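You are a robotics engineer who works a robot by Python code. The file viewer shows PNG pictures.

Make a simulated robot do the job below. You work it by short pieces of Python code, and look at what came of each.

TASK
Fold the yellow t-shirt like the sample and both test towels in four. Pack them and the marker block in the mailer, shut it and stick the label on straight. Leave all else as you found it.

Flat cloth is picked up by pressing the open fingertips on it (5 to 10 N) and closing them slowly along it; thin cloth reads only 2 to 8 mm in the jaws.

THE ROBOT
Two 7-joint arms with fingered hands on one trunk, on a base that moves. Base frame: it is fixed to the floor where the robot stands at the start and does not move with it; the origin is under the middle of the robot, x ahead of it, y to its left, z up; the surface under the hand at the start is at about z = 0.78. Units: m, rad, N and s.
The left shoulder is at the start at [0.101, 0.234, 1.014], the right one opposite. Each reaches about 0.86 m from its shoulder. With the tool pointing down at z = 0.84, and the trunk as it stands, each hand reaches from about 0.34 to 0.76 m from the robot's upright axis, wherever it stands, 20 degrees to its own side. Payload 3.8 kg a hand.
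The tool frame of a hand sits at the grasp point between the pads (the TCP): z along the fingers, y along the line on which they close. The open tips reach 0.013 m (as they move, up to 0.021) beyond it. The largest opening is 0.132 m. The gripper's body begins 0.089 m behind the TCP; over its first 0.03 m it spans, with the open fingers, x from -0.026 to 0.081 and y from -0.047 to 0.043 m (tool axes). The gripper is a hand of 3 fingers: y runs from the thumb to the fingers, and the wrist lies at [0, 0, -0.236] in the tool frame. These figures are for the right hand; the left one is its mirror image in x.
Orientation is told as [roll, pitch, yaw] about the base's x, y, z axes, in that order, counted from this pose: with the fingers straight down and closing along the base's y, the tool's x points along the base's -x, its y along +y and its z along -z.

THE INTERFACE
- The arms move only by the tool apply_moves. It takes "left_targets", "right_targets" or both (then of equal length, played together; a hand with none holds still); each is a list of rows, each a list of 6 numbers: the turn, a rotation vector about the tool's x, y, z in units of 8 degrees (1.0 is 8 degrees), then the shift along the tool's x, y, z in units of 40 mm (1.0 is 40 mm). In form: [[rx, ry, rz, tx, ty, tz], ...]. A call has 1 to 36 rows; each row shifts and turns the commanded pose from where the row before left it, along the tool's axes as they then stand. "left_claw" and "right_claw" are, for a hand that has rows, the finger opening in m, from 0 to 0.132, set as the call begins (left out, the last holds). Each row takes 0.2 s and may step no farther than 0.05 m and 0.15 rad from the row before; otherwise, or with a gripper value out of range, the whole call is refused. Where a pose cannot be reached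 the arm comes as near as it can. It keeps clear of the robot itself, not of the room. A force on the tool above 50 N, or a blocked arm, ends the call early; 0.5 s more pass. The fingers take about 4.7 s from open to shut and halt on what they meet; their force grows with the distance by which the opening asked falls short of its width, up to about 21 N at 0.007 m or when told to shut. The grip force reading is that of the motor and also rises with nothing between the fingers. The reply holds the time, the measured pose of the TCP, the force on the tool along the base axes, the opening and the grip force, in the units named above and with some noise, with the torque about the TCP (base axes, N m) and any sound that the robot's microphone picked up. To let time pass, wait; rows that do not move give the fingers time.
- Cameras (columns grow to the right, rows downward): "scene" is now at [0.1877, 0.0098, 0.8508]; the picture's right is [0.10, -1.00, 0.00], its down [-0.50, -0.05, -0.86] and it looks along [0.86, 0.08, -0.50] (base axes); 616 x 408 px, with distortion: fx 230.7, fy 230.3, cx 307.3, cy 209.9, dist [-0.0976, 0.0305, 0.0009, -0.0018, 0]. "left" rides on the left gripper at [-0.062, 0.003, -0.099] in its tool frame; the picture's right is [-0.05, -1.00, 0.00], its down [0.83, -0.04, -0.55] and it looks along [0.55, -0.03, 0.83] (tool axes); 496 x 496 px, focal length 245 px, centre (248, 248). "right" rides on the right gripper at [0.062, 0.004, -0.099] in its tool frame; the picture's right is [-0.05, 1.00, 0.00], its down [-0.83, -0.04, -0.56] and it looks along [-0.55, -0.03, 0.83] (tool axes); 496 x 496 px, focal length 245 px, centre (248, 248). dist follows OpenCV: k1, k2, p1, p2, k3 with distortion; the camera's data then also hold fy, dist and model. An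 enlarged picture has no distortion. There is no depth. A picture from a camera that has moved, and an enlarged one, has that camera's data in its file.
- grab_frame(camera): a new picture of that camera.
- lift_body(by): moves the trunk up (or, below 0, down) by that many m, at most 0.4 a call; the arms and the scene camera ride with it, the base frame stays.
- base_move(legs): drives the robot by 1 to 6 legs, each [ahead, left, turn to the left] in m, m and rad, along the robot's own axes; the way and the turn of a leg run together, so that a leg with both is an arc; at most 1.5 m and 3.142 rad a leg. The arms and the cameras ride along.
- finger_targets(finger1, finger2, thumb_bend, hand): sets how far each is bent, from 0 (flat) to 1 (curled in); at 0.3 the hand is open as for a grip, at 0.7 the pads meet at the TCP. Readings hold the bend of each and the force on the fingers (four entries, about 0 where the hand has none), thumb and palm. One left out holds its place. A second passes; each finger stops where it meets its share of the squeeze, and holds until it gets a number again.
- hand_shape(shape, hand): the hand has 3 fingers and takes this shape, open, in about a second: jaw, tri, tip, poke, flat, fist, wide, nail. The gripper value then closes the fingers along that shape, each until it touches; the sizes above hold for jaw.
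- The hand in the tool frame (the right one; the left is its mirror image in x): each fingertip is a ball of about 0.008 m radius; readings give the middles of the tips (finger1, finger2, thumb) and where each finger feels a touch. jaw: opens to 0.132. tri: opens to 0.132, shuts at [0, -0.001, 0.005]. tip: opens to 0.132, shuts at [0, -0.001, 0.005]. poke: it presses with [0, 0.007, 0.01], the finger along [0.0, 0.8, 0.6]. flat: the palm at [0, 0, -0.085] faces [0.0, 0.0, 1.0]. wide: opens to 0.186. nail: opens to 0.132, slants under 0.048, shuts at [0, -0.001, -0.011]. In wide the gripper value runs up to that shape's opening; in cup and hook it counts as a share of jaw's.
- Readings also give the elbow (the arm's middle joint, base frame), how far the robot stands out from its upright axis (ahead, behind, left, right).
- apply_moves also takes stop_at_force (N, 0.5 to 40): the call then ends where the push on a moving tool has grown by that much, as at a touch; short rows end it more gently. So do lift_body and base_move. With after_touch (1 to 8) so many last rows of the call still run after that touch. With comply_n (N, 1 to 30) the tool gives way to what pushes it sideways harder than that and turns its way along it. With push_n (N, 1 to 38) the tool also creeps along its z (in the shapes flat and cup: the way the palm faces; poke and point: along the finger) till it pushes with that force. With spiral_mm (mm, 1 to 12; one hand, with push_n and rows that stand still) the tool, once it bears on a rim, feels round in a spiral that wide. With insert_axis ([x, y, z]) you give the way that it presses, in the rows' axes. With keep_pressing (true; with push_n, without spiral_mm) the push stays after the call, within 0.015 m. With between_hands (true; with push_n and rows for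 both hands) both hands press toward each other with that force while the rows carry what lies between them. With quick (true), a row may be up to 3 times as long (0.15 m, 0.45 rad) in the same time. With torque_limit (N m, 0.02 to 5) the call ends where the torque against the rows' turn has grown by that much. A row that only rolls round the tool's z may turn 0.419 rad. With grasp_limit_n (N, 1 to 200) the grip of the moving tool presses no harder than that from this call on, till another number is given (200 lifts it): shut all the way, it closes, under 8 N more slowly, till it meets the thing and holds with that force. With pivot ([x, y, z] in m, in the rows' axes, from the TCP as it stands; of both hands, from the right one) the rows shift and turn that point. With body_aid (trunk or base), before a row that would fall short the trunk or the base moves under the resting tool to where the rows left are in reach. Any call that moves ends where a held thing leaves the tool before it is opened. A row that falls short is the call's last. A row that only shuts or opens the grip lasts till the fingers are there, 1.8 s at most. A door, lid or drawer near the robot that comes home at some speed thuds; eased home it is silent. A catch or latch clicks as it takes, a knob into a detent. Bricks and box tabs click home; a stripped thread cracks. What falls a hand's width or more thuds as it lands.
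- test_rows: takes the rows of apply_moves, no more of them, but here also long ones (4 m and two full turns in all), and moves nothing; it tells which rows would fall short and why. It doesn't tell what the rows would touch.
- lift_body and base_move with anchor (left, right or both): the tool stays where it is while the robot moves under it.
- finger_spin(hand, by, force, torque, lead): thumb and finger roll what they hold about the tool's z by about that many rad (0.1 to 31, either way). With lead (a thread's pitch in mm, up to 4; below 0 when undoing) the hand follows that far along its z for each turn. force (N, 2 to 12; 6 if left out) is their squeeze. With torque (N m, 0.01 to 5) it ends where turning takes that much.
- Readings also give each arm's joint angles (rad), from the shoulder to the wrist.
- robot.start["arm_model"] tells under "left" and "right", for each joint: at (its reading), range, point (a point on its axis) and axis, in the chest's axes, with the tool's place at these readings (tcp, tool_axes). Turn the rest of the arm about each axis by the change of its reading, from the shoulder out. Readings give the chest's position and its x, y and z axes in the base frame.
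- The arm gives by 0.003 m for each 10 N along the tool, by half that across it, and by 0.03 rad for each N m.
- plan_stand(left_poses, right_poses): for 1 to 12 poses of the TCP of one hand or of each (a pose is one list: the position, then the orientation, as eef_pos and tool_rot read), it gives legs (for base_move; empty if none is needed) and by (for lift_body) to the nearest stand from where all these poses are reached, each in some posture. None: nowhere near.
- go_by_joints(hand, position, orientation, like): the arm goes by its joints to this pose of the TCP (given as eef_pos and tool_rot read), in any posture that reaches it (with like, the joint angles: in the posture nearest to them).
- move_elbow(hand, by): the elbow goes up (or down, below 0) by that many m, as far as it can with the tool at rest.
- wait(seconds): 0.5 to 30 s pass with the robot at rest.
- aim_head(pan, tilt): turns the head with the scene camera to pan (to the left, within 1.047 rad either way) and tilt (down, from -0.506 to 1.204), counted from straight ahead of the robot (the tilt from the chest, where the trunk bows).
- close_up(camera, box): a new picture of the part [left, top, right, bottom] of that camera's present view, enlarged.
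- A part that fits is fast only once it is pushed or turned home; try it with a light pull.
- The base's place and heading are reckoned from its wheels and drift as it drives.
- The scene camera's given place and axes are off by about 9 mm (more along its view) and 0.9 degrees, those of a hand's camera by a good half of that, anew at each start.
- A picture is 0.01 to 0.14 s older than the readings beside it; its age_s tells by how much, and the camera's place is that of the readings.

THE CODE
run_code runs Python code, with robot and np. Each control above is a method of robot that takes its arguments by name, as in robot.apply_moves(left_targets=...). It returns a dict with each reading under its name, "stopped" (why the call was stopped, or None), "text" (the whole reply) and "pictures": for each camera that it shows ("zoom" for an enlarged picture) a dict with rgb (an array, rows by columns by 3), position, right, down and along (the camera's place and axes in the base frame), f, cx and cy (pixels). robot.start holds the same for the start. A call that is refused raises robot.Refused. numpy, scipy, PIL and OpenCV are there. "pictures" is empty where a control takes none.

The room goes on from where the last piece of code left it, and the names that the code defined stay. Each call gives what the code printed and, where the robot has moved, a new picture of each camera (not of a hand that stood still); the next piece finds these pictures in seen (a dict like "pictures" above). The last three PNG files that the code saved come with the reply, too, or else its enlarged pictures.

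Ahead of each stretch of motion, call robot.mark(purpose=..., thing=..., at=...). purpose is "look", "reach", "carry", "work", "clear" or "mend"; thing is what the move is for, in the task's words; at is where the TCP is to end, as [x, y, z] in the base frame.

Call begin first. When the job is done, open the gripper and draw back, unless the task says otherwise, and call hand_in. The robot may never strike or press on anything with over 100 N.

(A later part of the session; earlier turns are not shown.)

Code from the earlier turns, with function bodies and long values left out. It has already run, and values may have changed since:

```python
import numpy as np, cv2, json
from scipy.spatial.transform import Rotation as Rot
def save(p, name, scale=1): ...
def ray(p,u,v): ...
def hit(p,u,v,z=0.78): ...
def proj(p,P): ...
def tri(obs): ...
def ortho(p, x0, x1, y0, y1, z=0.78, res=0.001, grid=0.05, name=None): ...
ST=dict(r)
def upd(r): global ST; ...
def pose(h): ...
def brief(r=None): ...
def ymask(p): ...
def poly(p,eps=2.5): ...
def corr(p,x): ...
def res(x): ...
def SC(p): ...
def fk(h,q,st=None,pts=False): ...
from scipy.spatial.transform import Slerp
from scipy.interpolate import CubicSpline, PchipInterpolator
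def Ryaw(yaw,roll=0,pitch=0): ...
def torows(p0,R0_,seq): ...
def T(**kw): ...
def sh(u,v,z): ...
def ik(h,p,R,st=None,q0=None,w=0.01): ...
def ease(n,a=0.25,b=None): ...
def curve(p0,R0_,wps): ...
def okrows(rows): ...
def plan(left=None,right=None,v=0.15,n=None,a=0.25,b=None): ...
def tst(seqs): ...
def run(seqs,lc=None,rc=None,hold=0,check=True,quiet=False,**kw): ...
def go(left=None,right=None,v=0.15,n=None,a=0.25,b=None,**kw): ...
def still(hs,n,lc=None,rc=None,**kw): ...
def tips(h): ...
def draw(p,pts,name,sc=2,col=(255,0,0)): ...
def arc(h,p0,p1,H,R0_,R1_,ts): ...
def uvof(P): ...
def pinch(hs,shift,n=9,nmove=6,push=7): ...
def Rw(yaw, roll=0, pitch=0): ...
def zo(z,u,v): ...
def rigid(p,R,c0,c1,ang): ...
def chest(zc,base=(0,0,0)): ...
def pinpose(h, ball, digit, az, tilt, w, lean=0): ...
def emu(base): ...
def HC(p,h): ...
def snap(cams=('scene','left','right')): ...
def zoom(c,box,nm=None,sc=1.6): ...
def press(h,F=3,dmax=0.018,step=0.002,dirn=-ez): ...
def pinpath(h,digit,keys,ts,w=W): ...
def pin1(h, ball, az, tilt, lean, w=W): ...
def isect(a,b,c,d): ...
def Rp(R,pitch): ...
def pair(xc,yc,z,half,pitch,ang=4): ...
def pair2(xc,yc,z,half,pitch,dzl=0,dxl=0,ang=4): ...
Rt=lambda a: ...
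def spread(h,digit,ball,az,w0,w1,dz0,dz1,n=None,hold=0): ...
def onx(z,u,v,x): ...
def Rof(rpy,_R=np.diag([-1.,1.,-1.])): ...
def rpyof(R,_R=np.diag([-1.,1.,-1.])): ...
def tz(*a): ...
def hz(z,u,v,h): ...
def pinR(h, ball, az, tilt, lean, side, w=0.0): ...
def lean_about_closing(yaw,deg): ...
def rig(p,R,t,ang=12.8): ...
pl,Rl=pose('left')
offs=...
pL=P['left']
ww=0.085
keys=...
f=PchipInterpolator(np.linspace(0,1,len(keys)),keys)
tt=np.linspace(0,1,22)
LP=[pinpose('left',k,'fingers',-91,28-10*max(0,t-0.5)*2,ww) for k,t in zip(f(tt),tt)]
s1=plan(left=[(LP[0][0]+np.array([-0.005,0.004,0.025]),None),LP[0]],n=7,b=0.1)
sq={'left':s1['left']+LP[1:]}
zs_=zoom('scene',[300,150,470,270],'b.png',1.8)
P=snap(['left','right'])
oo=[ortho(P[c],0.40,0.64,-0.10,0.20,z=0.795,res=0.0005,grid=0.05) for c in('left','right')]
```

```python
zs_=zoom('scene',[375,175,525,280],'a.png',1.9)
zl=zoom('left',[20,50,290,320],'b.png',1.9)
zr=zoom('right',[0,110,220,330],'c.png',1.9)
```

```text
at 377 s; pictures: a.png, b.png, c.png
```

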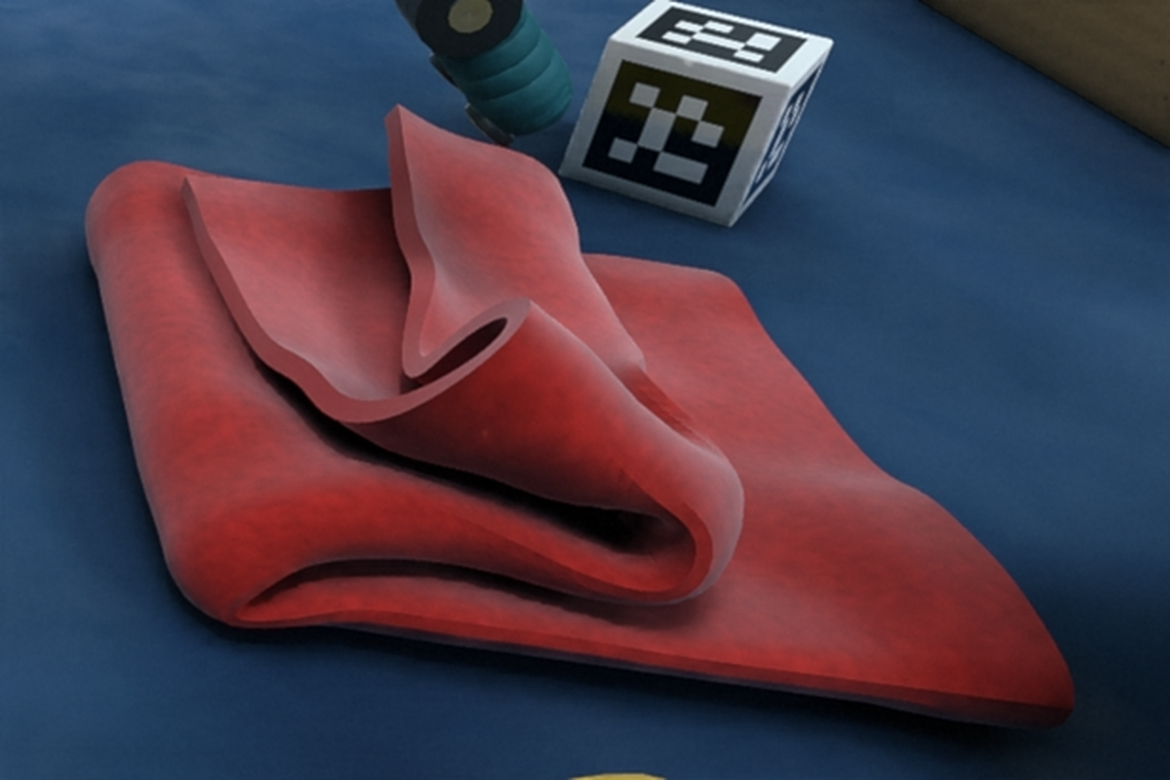

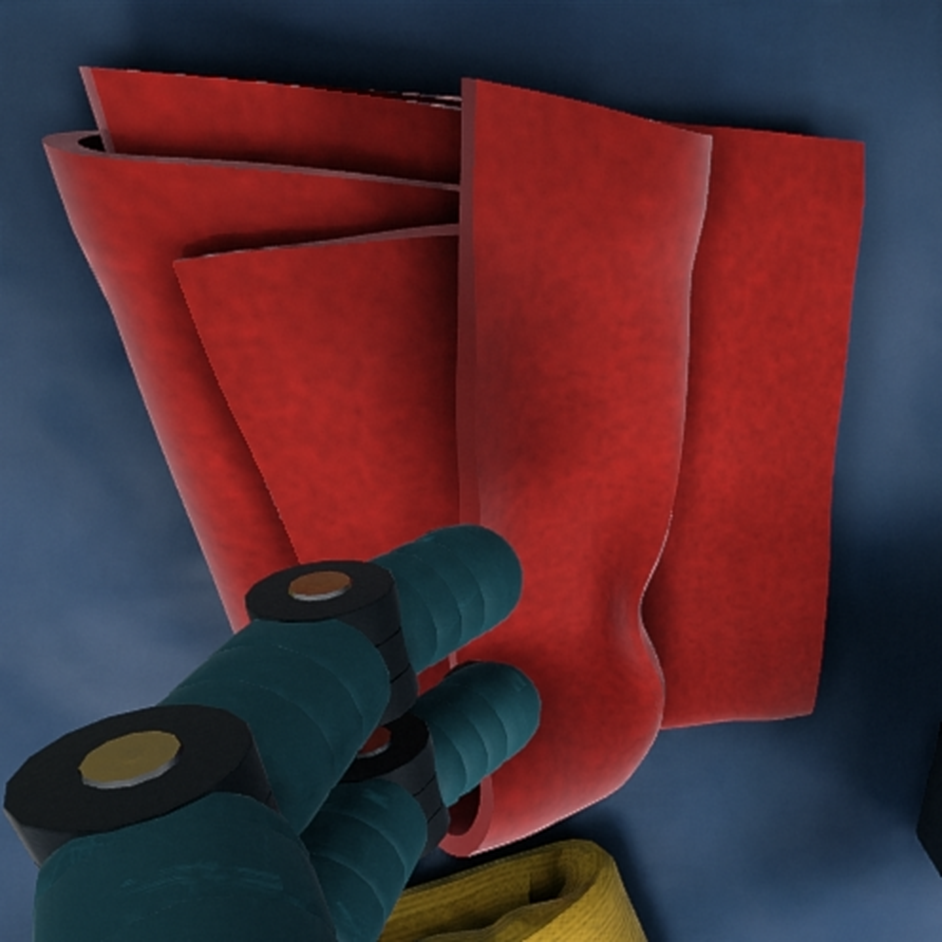

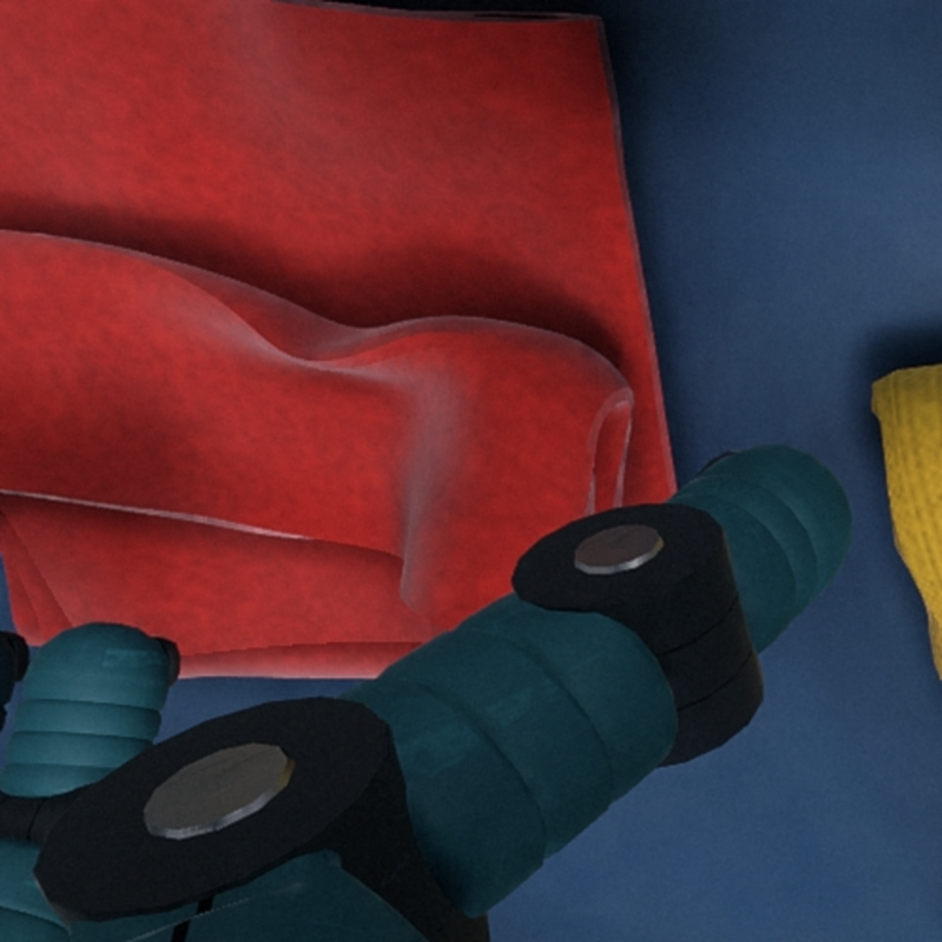

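```python
print('lowfar',tz((zs_,187,178),(zl,175,262)))
print('upfar',tz((zs_,399,104),(zl,470,79)))
print('tubetop',tz((zs_,520,300),(zl,465,855)),tz((zs_,520,300),(zr,628,392)))
print('upperbend',tz((zs_,410,372),(zr,408,600)))
print('nr corner',tz((zs_,1070,700),(zl,815,712),(zr,602,17)))
for x in (0.41,0.42,0.43,0.44,0.45,0.46,0.48): print(x,'bend',onx(zs_,350,420,x).round(3),'edge',onx(zs_,262,360,x).round(3),'maintop',onx(zs_,350,470,x).round(3),'gap',onx(zs_,610,530,x).round(3),'curl',onx(zs_,740,520,x).round(3),'foldn',onx(zs_,180,570,x).round(3))
```

```text
lowfar (array([0.5383, 0.0081, 0.8126]), [1.29992820631322, 2.309227585954621])
upfar (array([ 0.5627, -0.039 ,  0.8237]), [0.6055578440534293, 0.9838553114972286])
tubetop (array([ 0.4381, -0.0178,  0.8459]), [2.506849901293066, 1.786231790954884]) (array([ 0.4349, -0.0385,  0.8271]), [85.29510499329265, 73.34267067237842])
upperbend (array([ 0.465 , -0.0151,  0.8189]), [14.337450185931674, 14.393931769311704])
nr corner (array([ 0.4204, -0.1085,  0.7933]), [4.02949859209827, 1.121338492134814, 3.207569094049395])
0.41 bend [0.41  0.012 0.839] edge [0.41  0.026 0.848] maintop [0.41  0.009 0.83 ] gap [ 0.41  -0.028  0.824] curl [ 0.41  -0.044  0.829] foldn [0.41  0.029 0.808]
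0.42 bend [0.42  0.008 0.832] edge [0.42  0.022 0.842] maintop [0.42  0.005 0.823] gap [ 0.42  -0.034  0.817] curl [ 0.42  -0.051  0.821] foldn [0.42  0.026 0.799]
0.43 bend [0.43  0.003 0.826] edge [0.43  0.019 0.835] maintop [0.43  0.001 0.816] gap [ 0.43  -0.04   0.809] curl [ 0.43  -0.058  0.814] foldn [0.43  0.023 0.791]
0.44 bend [ 0.44  -0.001  0.819] edge [0.44  0.016 0.829] maintop [ 0.44  -0.003  0.809] gap [ 0.44  -0.046  0.802] curl [ 0.44  -0.064  0.807] foldn [0.44  0.02  0.783]
0.45 bend [ 0.45  -0.005  0.812] edge [0.45  0.012 0.823] maintop [ 0.45  -0.007  0.801] gap [ 0.45  -0.052  0.794] curl [ 0.45  -0.071  0.8  ] foldn [0.45  0.016 0.774]
0.46 bend [ 0.46  -0.009  0.805] edge [0.46  0.009 0.816] maintop [ 0.46  -0.011  0.794] gap [ 0.46  -0.058  0.787] curl [ 0.46  -0.078  0.792] foldn [0.46  0.013 0.766]
0.48 bend [ 0.48  -0.017  0.792] edge [0.48  0.002 0.804] maintop [ 0.48 -0.02  0.78] gap [ 0.48  -0.07   0.772] curl [ 0.48  -0.091  0.778] foldn [0.48  0.007 0.749]
at 377 s; pictures: none, as the robot has not moved
```

```python
G0=(np.array([0.442,-0.024,0.862]),Rw(90,-15,0))
LW=pinpose('left',(0.530,0.075,0.845),'fingers',-91,28,0.06)
sq=plan(left=[(np.array([0.52,0.0,0.895]),None),LW],right=[(np.array([0.39,-0.05,0.885]),None),G0],n=10)
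print(tst(sq))
robot.mark(purpose='mend',thing='red test towel (folded-back tail)',at=[0.442,-0.027,0.834])
r=run(sq,lc=0.06,rc=0.03)
zr=zoom('right',[120,120,380,380],'c.png',1.9)
zs_=zoom('scene',[375,165,525,270],'a.png',1.9)
print(tips('right'))
```

```text
['every row is in reach']
t=379.3 stop=None base=[-0.0028, 0.0825, 0.067] chest=[0.022, 0.0815, 1.12]
 l p=[0.5293, 0.043, 0.8717] rpy=[-27.9  -0.1  -1. ] F=[-0.4, -0.6, 0.4] w=0.0596 g=0.1 ff=[0.0, 0.1, 0.2, 0.0, 0.0, 0.0] q=[1.716, 0.63, -1.208, 1.415, -1.445, 1.148, -0.574]
 r p=[0.4426, -0.025, 0.8615] rpy=[ 0.1 15.1 89.9] F=[-0.4, 0.1, 0.0] w=0.03 g=0.1 ff=[0.1, 0.1, 0.0, 0.1, 0.0, 0.0] q=[1.801, 0.883, -1.393, 1.913, 1.531, -1.693, -1.648]
[[ 0.4199 -0.0373  0.8589]
 [ 0.4191 -0.0144  0.8535]
 [ 0.4666 -0.0264  0.8577]]
at 379 s; pictures: scene, right, left, c.png, a.png
```

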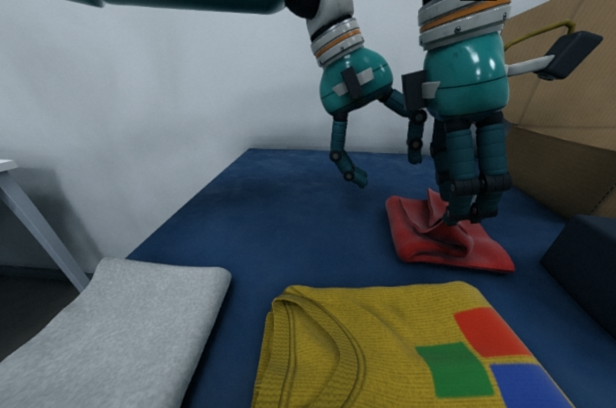

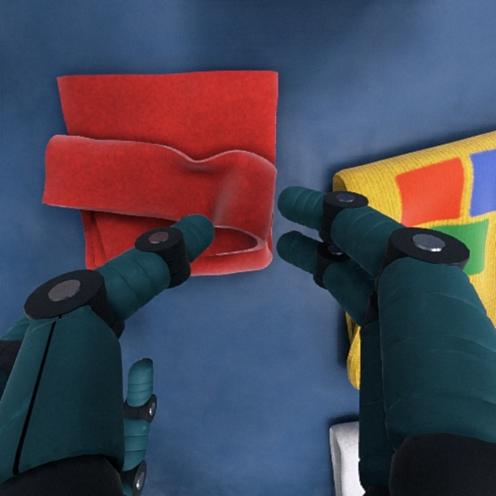

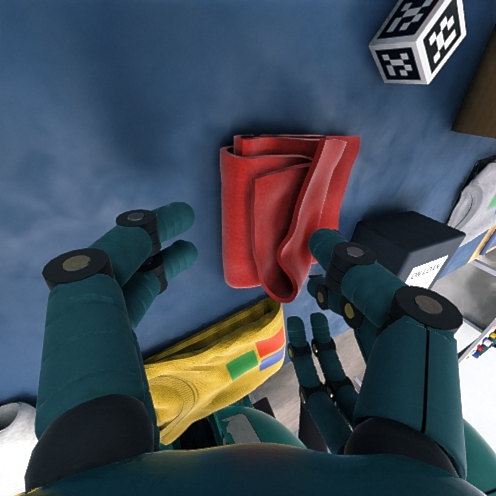

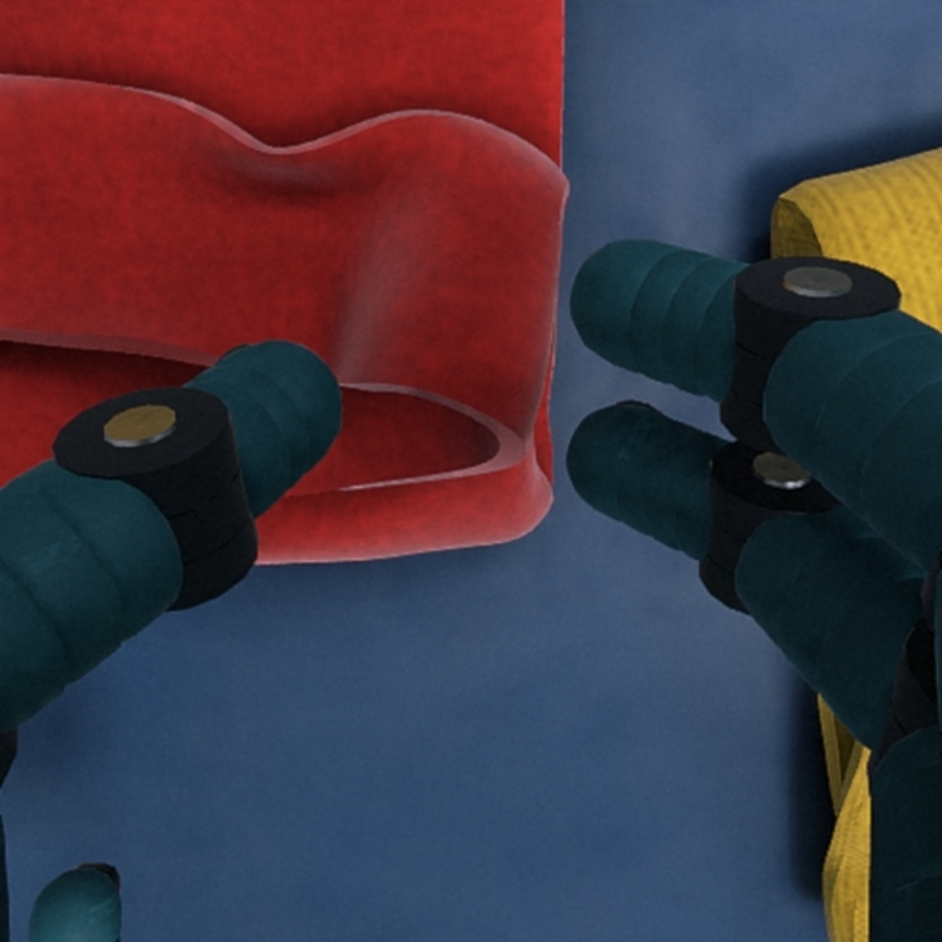

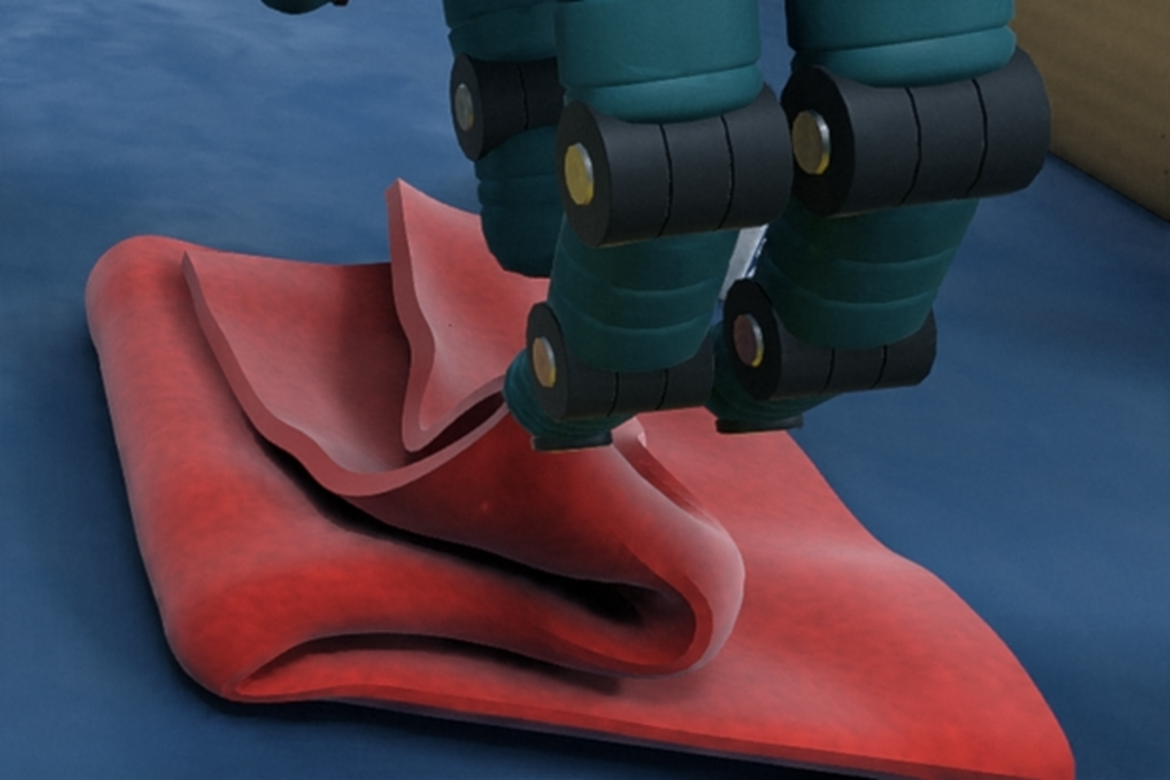

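```python
P=snap(['left'])
zl=zoom('left',[200,120,390,310],'b.png',1.9)
print(tri([(zr,520/1.9,450/1.9),(P['left'],286,303)]))
print(tz((zr,340,385),(zs_,412,447)))
for h in (0.815,0.825,0.835,0.845): print(h,'tip',hz(zr,525,450,h).round(3),'low',hz(zr,420,482,h).round(3),'up',hz(zr,420,392,h).round(3),'curlend',hz(zr,565,185,h).round(3))
```

```text
(array([ 0.4344, -0.0129,  0.8408]), [1.7224336742481745, 0.6232040777769123])
(array([ 0.466 , -0.0183,  0.8133]), [1.3769507486886567, 1.556968615171017])
0.815 tip [ 0.432 -0.004  0.815] low [0.452 0.001 0.815] up [ 0.451 -0.016  0.815] curlend [ 0.424 -0.052  0.815]
0.825 tip [ 0.433 -0.007  0.825] low [ 0.452 -0.002  0.825] up [ 0.451 -0.019  0.825] curlend [ 0.425 -0.052  0.825]
0.835 tip [ 0.433 -0.011  0.835] low [ 0.451 -0.006  0.835] up [ 0.45  -0.021  0.835] curlend [ 0.426 -0.052  0.835]
0.845 tip [ 0.433 -0.014  0.845] low [ 0.45  -0.009  0.845] up [ 0.449 -0.024  0.845] curlend [ 0.427 -0.052  0.845]
at 379 s; pictures: b.png
```

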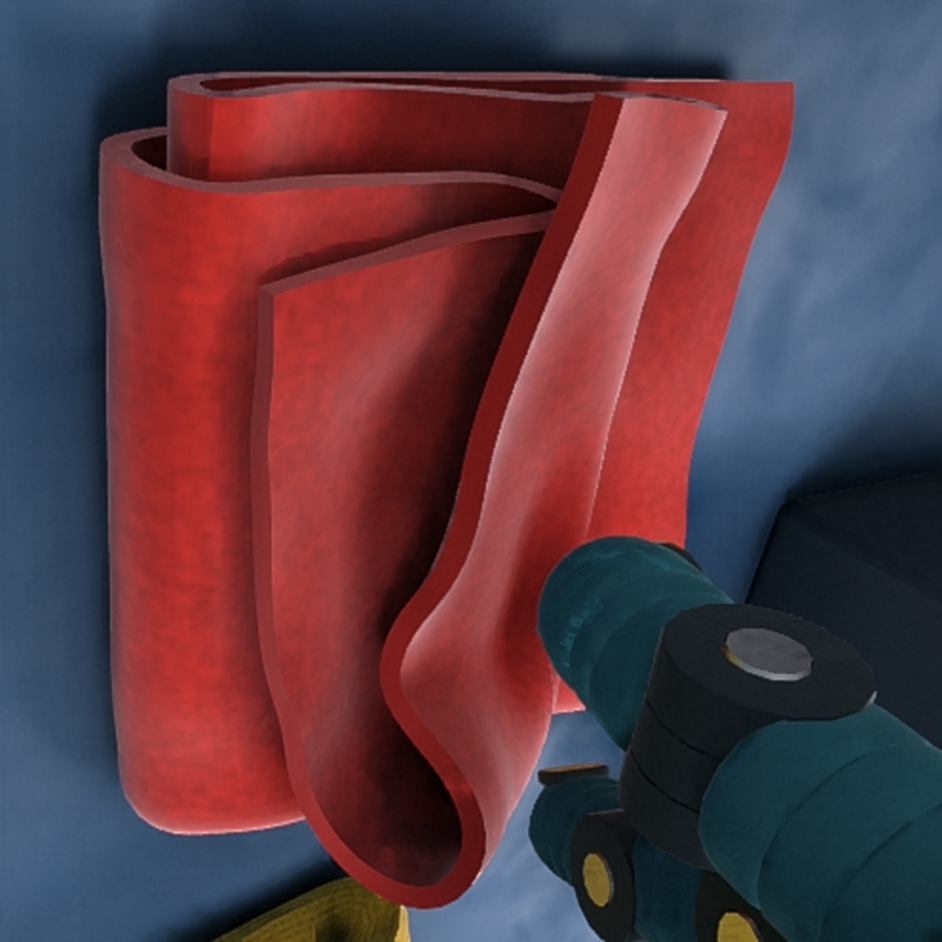

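```python
Rg=Rw(90,-14,-20)
pg=np.array([0.444,-0.027,0.828])-Rg[:,2]*0.0045
r=go(right=[(pg+np.array([-0.006,0.002,0.014]),None),(pg,Rg)],n=6)
r=still(['right'],6,rc=0.0,grasp_limit_n=8)
print(ST['right_fingertips'])
zs_=zoom('scene',[375,165,525,270],'a.png',1.9)
zl=zoom('left',[200,120,390,310],'b.png',1.9)
```

```text
t=380.9 stop=None base=[-0.0028, 0.0826, 0.067] chest=[0.0226, 0.0815, 1.1188]
 l p=[0.5291, 0.0427, 0.8716] rpy=[-27.9   0.   -1. ] F=[-0.5, -0.6, 0.2] w=0.0596 g=0.1 ff=[0.0, 0.0, 0.1, 0.0, 0.0, 0.0] q=[1.719, 0.632, -1.208, 1.419, -1.445, 1.15, -0.571]
 r p=[0.4422, -0.0257, 0.8326] rpy=[-20.8  12.8  84.9] F=[-0.5, 0.0, -0.2] w=0.03 g=0.0 ff=[0.0, 0.0, 0.0, 0.0, 0.1, 0.0] q=[1.782, 0.887, -1.518, 2.176, 1.129, -1.651, -1.306]
t=383.7 stop=None base=[-0.0028, 0.0826, 0.067] chest=[0.0226, 0.0816, 1.1188]
 l p=[0.5291, 0.0427, 0.8716] rpy=[-27.9   0.   -1. ] F=[-0.4, -0.4, 0.3] w=0.0596 g=0.1 ff=[0.0, 0.0, 0.0, 0.1, 0.0, 0.0] q=[1.719, 0.632, -1.208, 1.419, -1.445, 1.15, -0.571]
 r p=[0.4422, -0.0257, 0.8327] rpy=[-20.8  12.9  84.9] F=[-0.5, 0.1, -0.2] w=0.0 g=8.2 ff=[0.0, 0.0, 0.1, 0.0, 0.0, 0.1] q=[1.782, 0.887, -1.518, 2.176, 1.131, -1.653, -1.307]
[[0.0122, 0.0076, 0.0057], [-0.0119, 0.0071, 0.0058], [-0.0007, -0.0091, 0.0056]]
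at 384 s; pictures: scene, right, a.png, b.png
```

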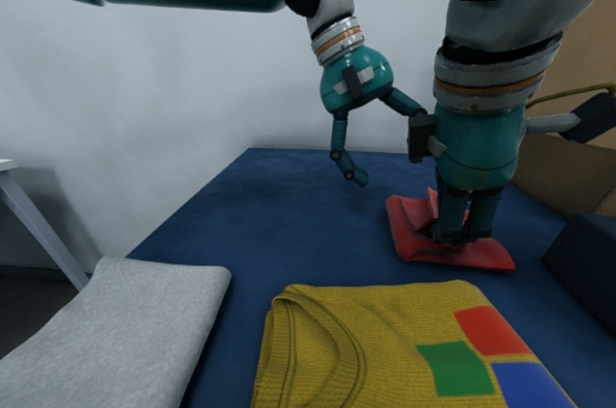

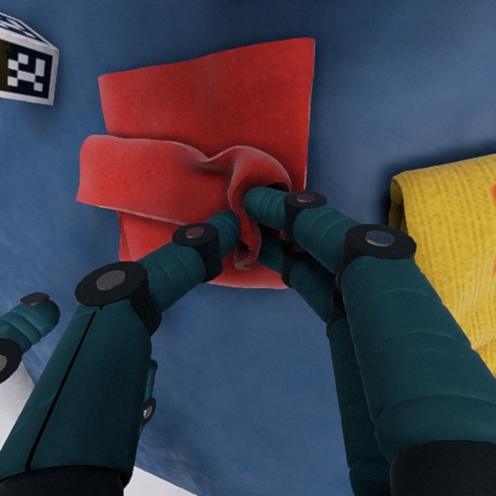

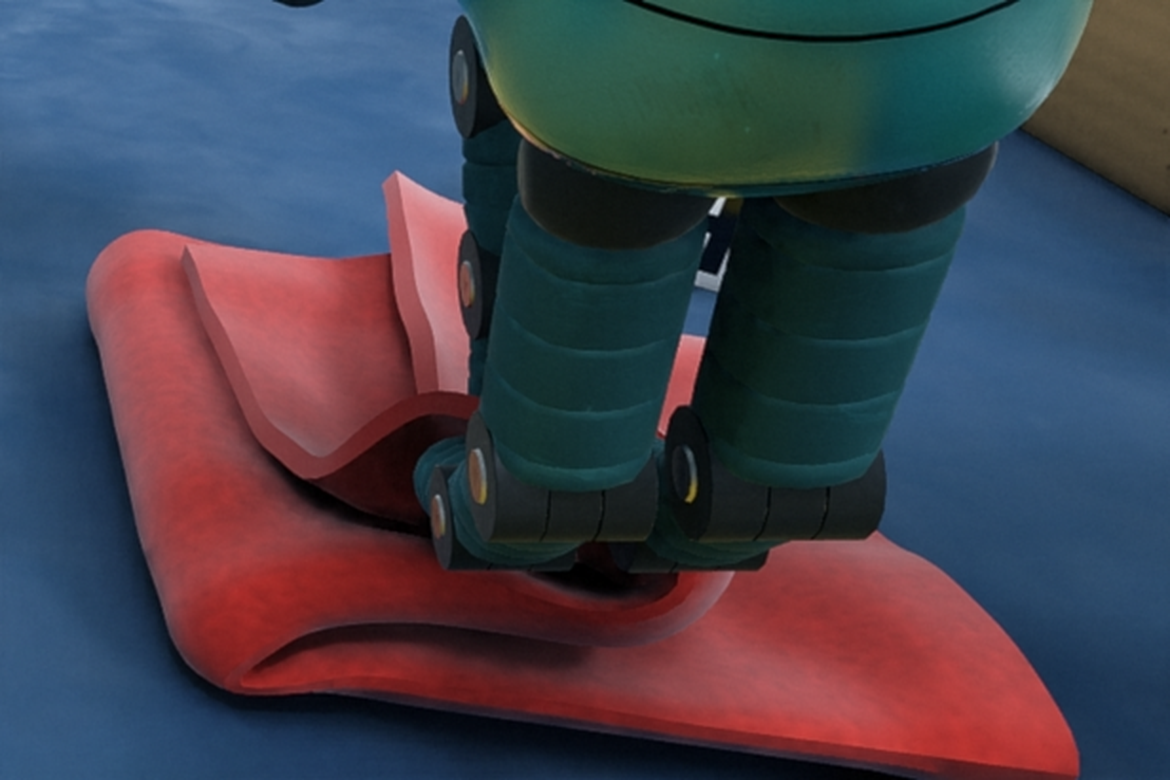

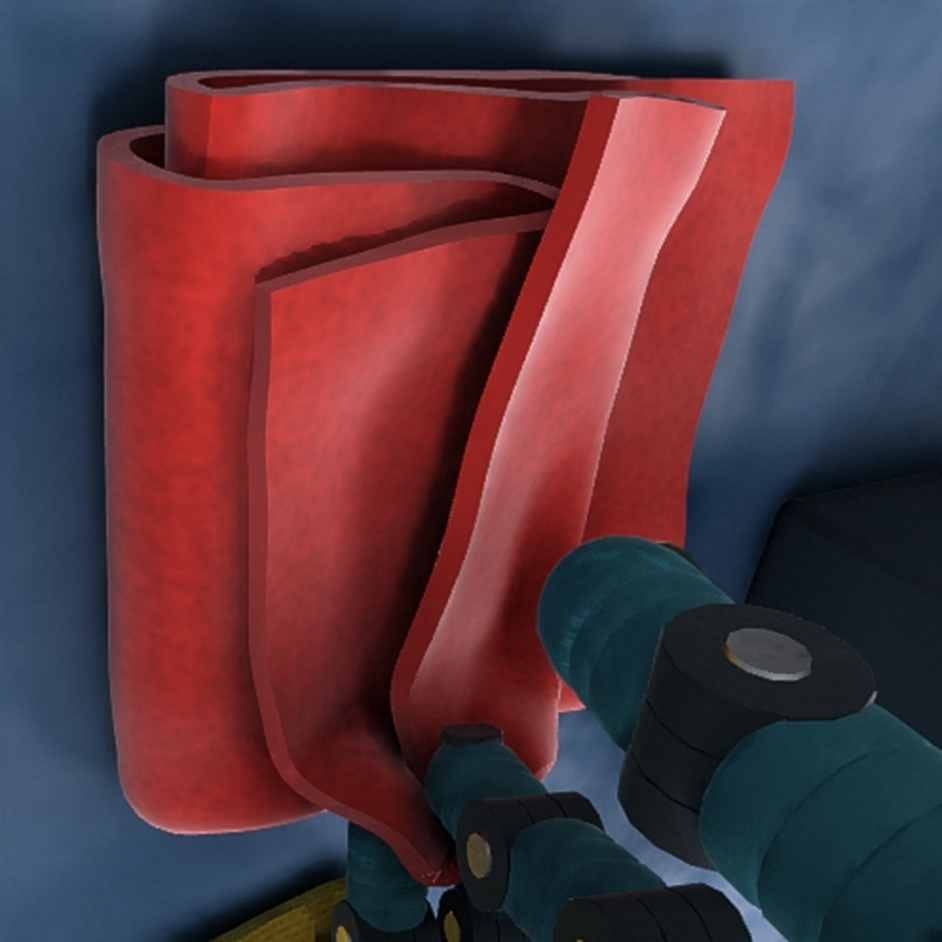

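```python
K_=np.array([(0.444,-0.027,0.828,-14),(0.444,-0.033,0.840,-5),(0.445,-0.046,0.851,6),(0.446,-0.062,0.855,17),(0.447,-0.076,0.852,25)])
f=PchipInterpolator(np.linspace(0,1,len(K_)),K_)
sq={'right':[(k[:3]-Rw(90,k[3],-20)[:,2]*0.0045,Rw(90,k[3],-20)) for k in f(ease(9))]}
print(tst(sq))
r=run(sq)
zs_=zoom('scene',[375,165,525,270],'a.png',1.9)
zl=zoom('left',[200,120,390,310],'b.png',1.9)
```

```text
['every row is in reach']
t=385.8 stop=None base=[-0.0028, 0.0826, 0.067] chest=[0.0226, 0.0815, 1.1188]
 l p=[0.5291, 0.0428, 0.8715] rpy=[-27.9   0.   -1. ] F=[-0.5, -0.5, 0.5] w=0.0596 g=0.0 ff=[0.1, 0.0, 0.0, 0.0, 0.0, 0.0] q=[1.719, 0.632, -1.208, 1.419, -1.445, 1.15, -0.571]
 r p=[0.4461, -0.0785, 0.8557] rpy=[-21.9 -23.2  99. ] F=[-0.5, 0.0, -0.3] w=0.0 g=7.8 ff=[0.0, 0.1, 0.0, 0.0, 0.0, 0.0] q=[1.491, 1.581, -1.367, 2.34, 1.229, -0.723, -1.883]
at 386 s; pictures: scene, right, a.png, b.png
```

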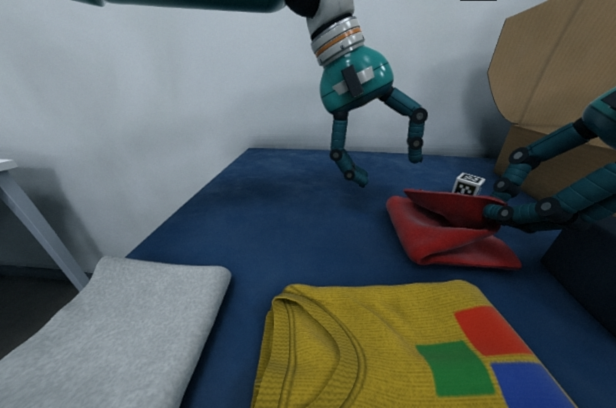

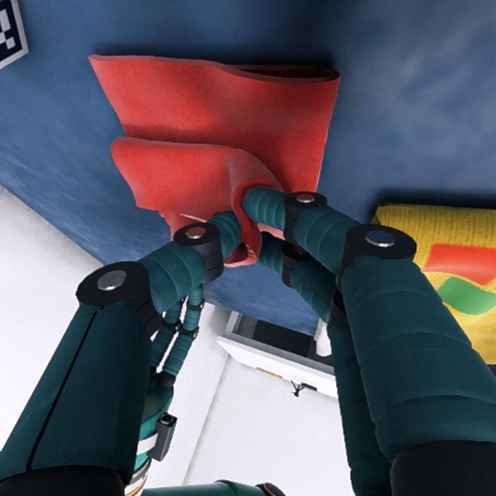

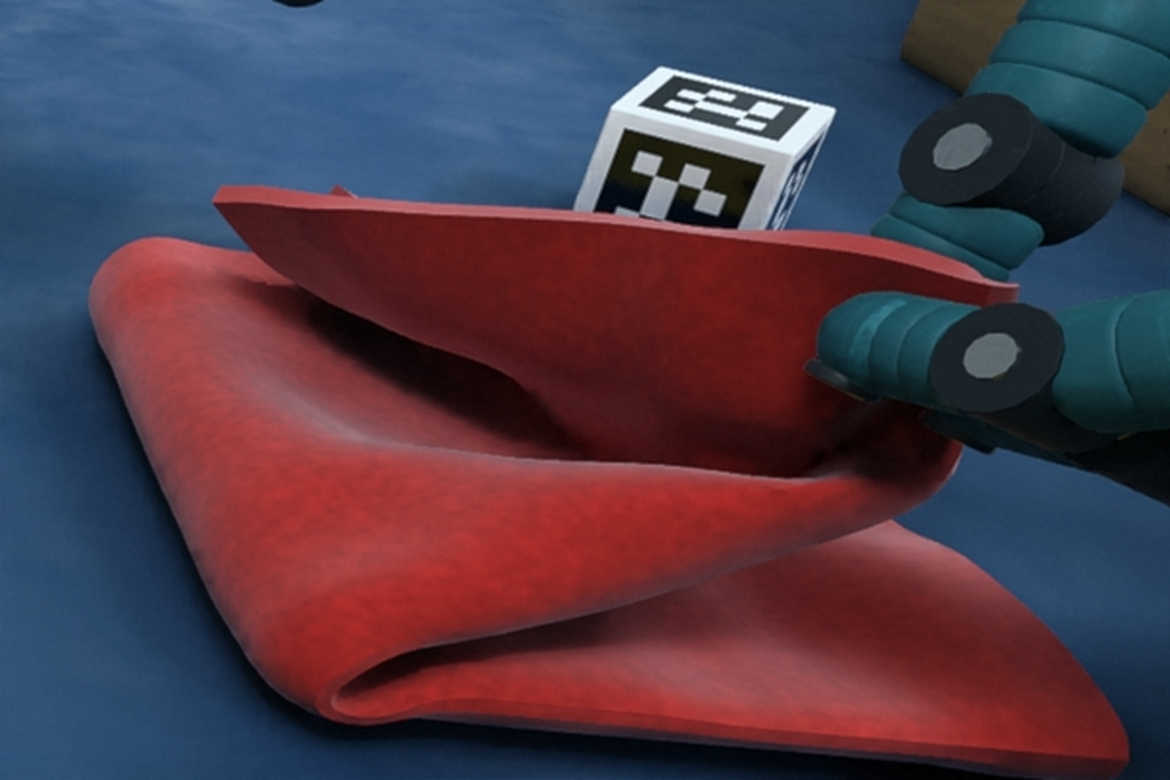

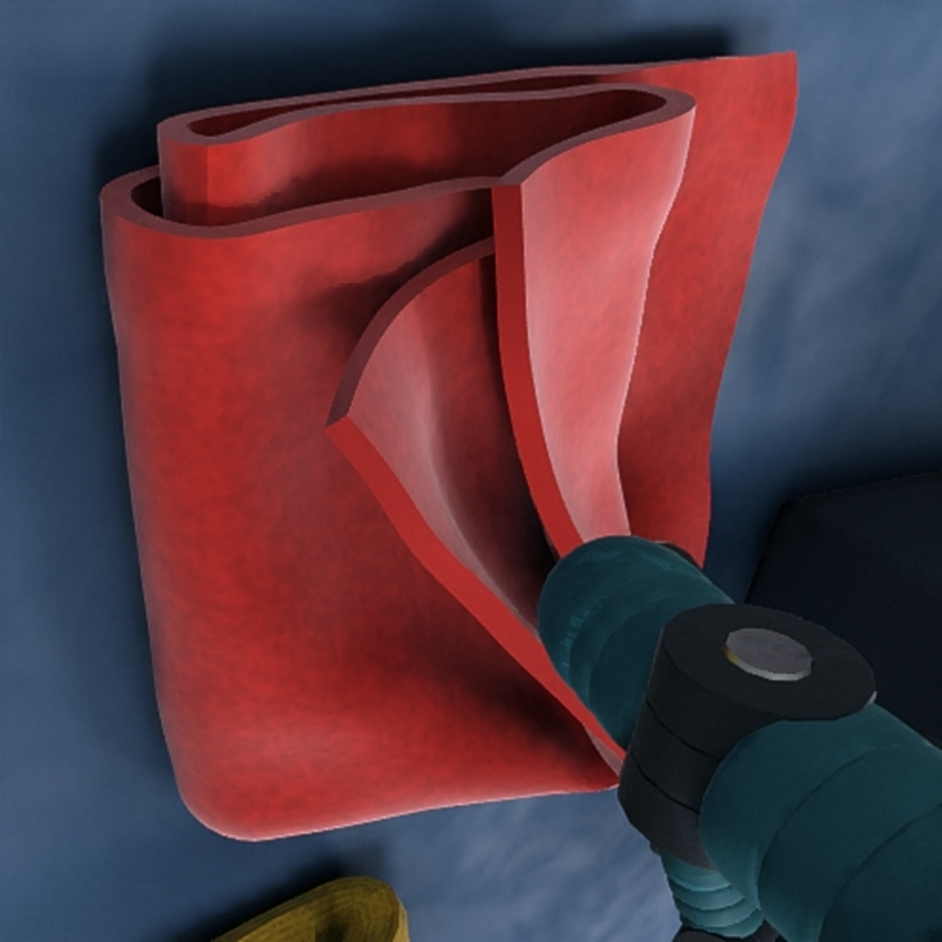

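```python
print(tz((zs_,215,197),(zl,328,428)),tz((zs_,338,188),(zl,505,185)))
ww=0.11
def LF(k): return pinpose('left',k,'fingers',-91,27,ww)
keys=np.array([(0.530,0.075,0.845),(0.514,0.050,0.828),(0.508,0.015,0.8155),(0.511,-0.012,0.817),(0.517,-0.035,0.826)])
f=PchipInterpolator(np.linspace(0,1,len(keys)),keys)
pl,Rl=pose('left');tt=ease(13)
sq={'left':[]}
for t in tt:
    w_=min(ww,0.06+0.05*t/0.7);sq['left'].append(pinpose('left',f(t),'fingers',-91,27.5,w_))
print(tst(sq))
r=run(sq,lc=ww)
zs_=zoom('scene',[375,150,525,270],'a.png',1.9)
```

```text
(array([0.5262, 0.009 , 0.8305]), [0.5993643800727181, 0.885282172931369]) (array([ 0.5529, -0.0229,  0.8222]), [2.770550138941902, 4.1971976133697755])
['every row is in reach']
t=388.7 stop=None base=[-0.0028, 0.0826, 0.067] chest=[0.0227, 0.0815, 1.1188]
 l p=[0.5161, -0.089, 0.8641] rpy=[-27.9   0.1  -1. ] F=[-0.6, -0.3, 0.4] w=0.1114 g=0.0 ff=[0.0, 0.0, 0.0, 0.0, 0.0, 0.0] q=[1.819, 0.276, -1.241, 1.127, -1.501, 1.119, -0.489]
 r p=[0.4461, -0.078, 0.8558] rpy=[-21.9 -23.2  99. ] F=[-0.4, 0.0, -0.3] w=0.0 g=8.0 ff=[0.0, 0.0, 0.1, 0.1, 0.1, 0.0] q=[1.492, 1.58, -1.367, 2.34, 1.229, -0.726, -1.881]
at 389 s; pictures: scene, left, a.png
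```

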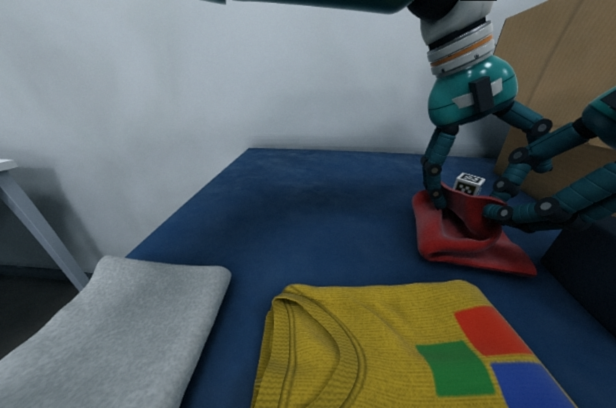

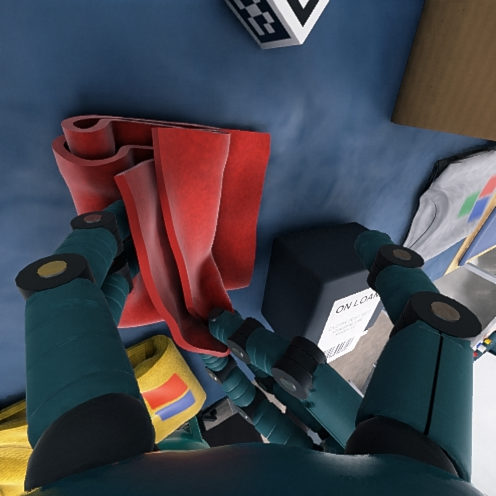

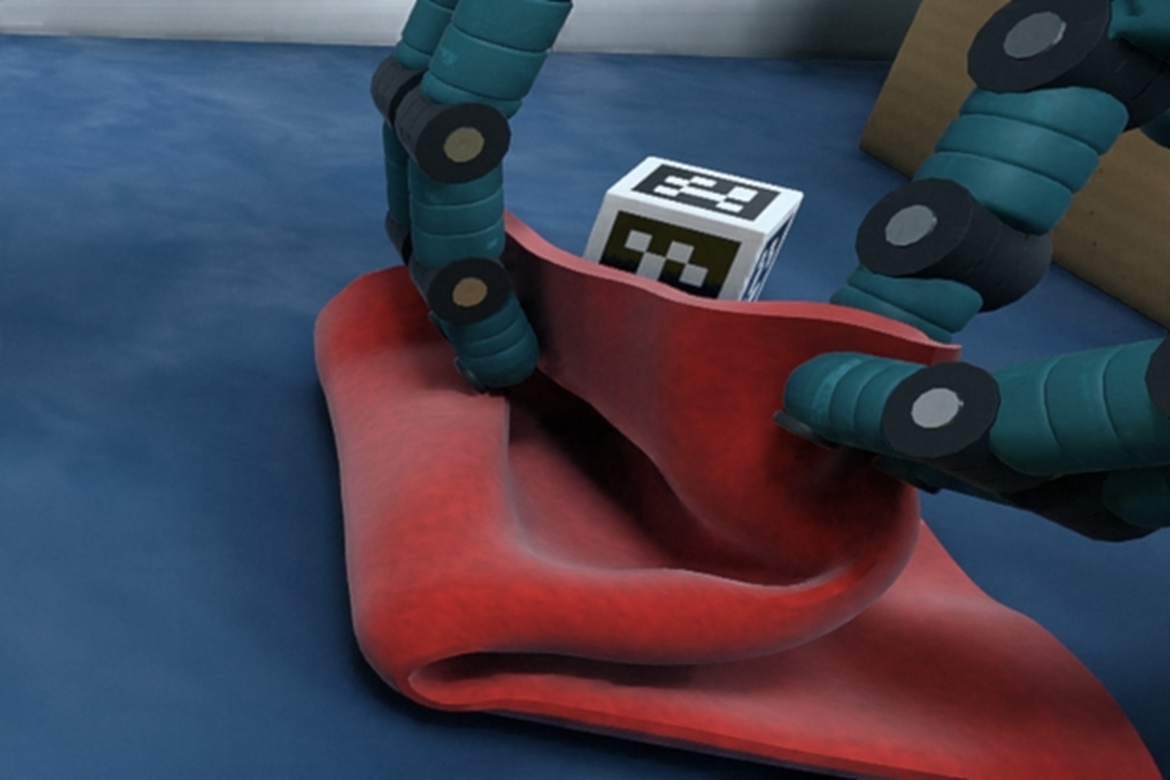

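```python
keys=np.array([(0.517,-0.035,0.826),(0.518,-0.044,0.837),(0.520,-0.060,0.845),(0.521,-0.078,0.848)])
f=PchipInterpolator(np.linspace(0,1,len(keys)),keys)
pr,Rr=pose('right')
r=run({'left':[pinpose('left',k,'fingers',-91,27.5,ww) for k in f(np.linspace(0,1,7)[1:])]})
zs_=zoom('scene',[385,150,545,280],'a.png',1.9)
```

```text
t=390.4 stop=None base=[-0.0028, 0.0825, 0.067] chest=[0.0226, 0.0814, 1.1188]
 l p=[0.5198, -0.1318, 0.8864] rpy=[-27.2  -0.3  -1. ] F=[-0.8, 0.0, 0.4] w=0.1114 g=0.1 ff=[0.0, 0.0, 0.0, 0.0, 0.0, 0.0] q=[1.904, 0.133, -1.22, 0.923, -1.473, 1.157, -0.529]
 r p=[0.446, -0.0781, 0.8558] rpy=[-21.9 -23.2  99. ] F=[-0.5, 0.1, -0.2] w=0.0 g=8.1 ff=[0.0, 0.0, 0.1, 0.0, 0.0, 0.1] q=[1.492, 1.58, -1.367, 2.34, 1.229, -0.726, -1.881]
at 390 s; pictures: scene, left, a.png
```

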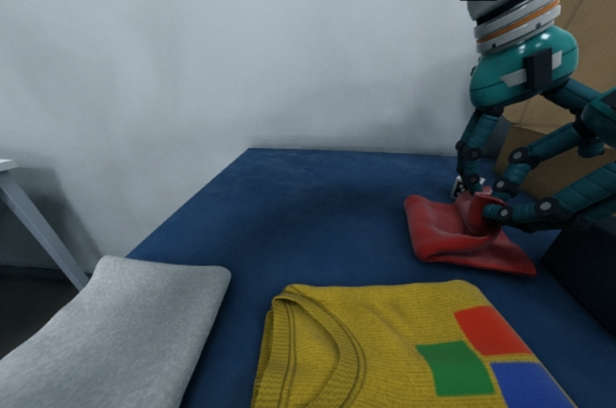

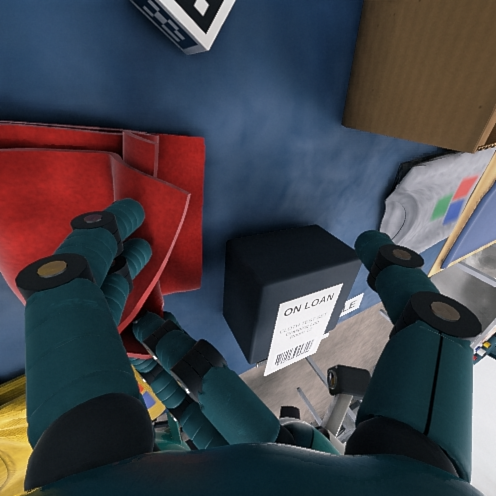

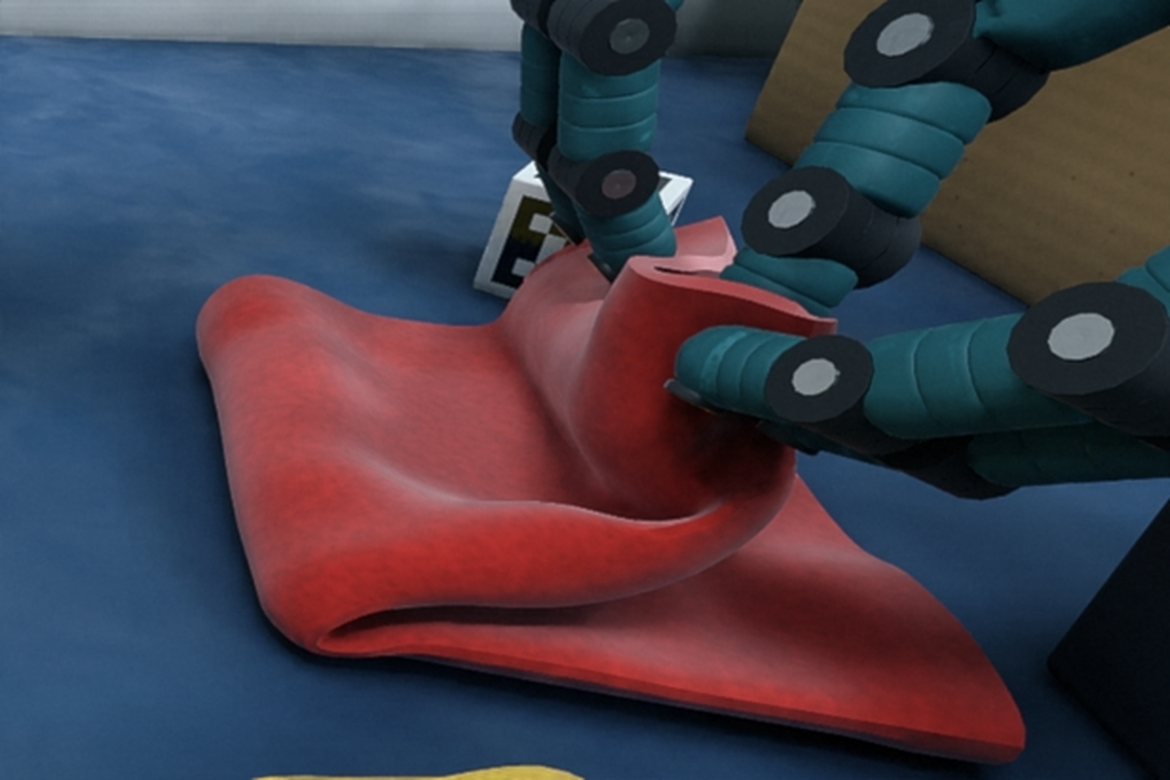

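```python
pr,Rr=pose('right')
keys=np.array([(0.521,-0.078,0.848),(0.521,-0.078,0.848),(0.522,-0.082,0.846),(0.524,-0.094,0.838),(0.526,-0.108,0.828),(0.526,-0.120,0.824)])
f=PchipInterpolator(np.linspace(0,1,len(keys)),keys)
n=12
offs=np.array([(0,0,0),(-0.002,0,0.002),(-0.010,-0.002,0.014),(-0.03,0.0,0.035),(-0.06,0.01,0.045),(-0.085,0.02,0.04)])
fo=PchipInterpolator(np.linspace(0,1,len(offs)),offs)
tt=np.linspace(0,1,n+1)[1:]
sl=Slerp([0,0.35,1],Rot.from_matrix(np.array([Rr,Rr,Rw(94,8,-3)])))
sq={'left':[pinpose('left',k,'fingers',-91,27.5,ww) for k in f(tt)],'right':[(pr+fo(t),sl(t).as_matrix()) for t in tt]}
print(tst(sq))
r=run(sq,rc=0.045,grasp_limit_n=200)
zs_=zoom('scene',[385,150,545,280],'a.png',1.9)
zl=zoom('left',[0,80,260,340],'b.png',1.9)
```

```text
['every row is in reach']
t=393.3 stop=None base=[-0.0028, 0.0826, 0.067] chest=[0.0218, 0.0814, 1.1208]
 l p=[0.5248, -0.1741, 0.8627] rpy=[-27.4   0.2  -1.1] F=[-0.6, -0.4, 0.1] w=0.1114 g=0.0 ff=[0.1, 0.0, 0.1, 0.0, 0.0, 0.0] q=[1.934, -0.113, -1.194, 0.508, -1.433, 1.148, -0.724]
 r p=[0.3606, -0.0582, 0.8959] rpy=[-3.6 -7.5 94.6] F=[-0.2, 0.0, -0.1] w=0.044 g=0.0 ff=[0.1, 0.1, 0.0, 0.0, 0.0, 0.0] q=[1.772, 1.381, -1.349, 2.433, 1.576, -1.265, -1.684]
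at 393 s; pictures: scene, right, left, a.png, b.png
```

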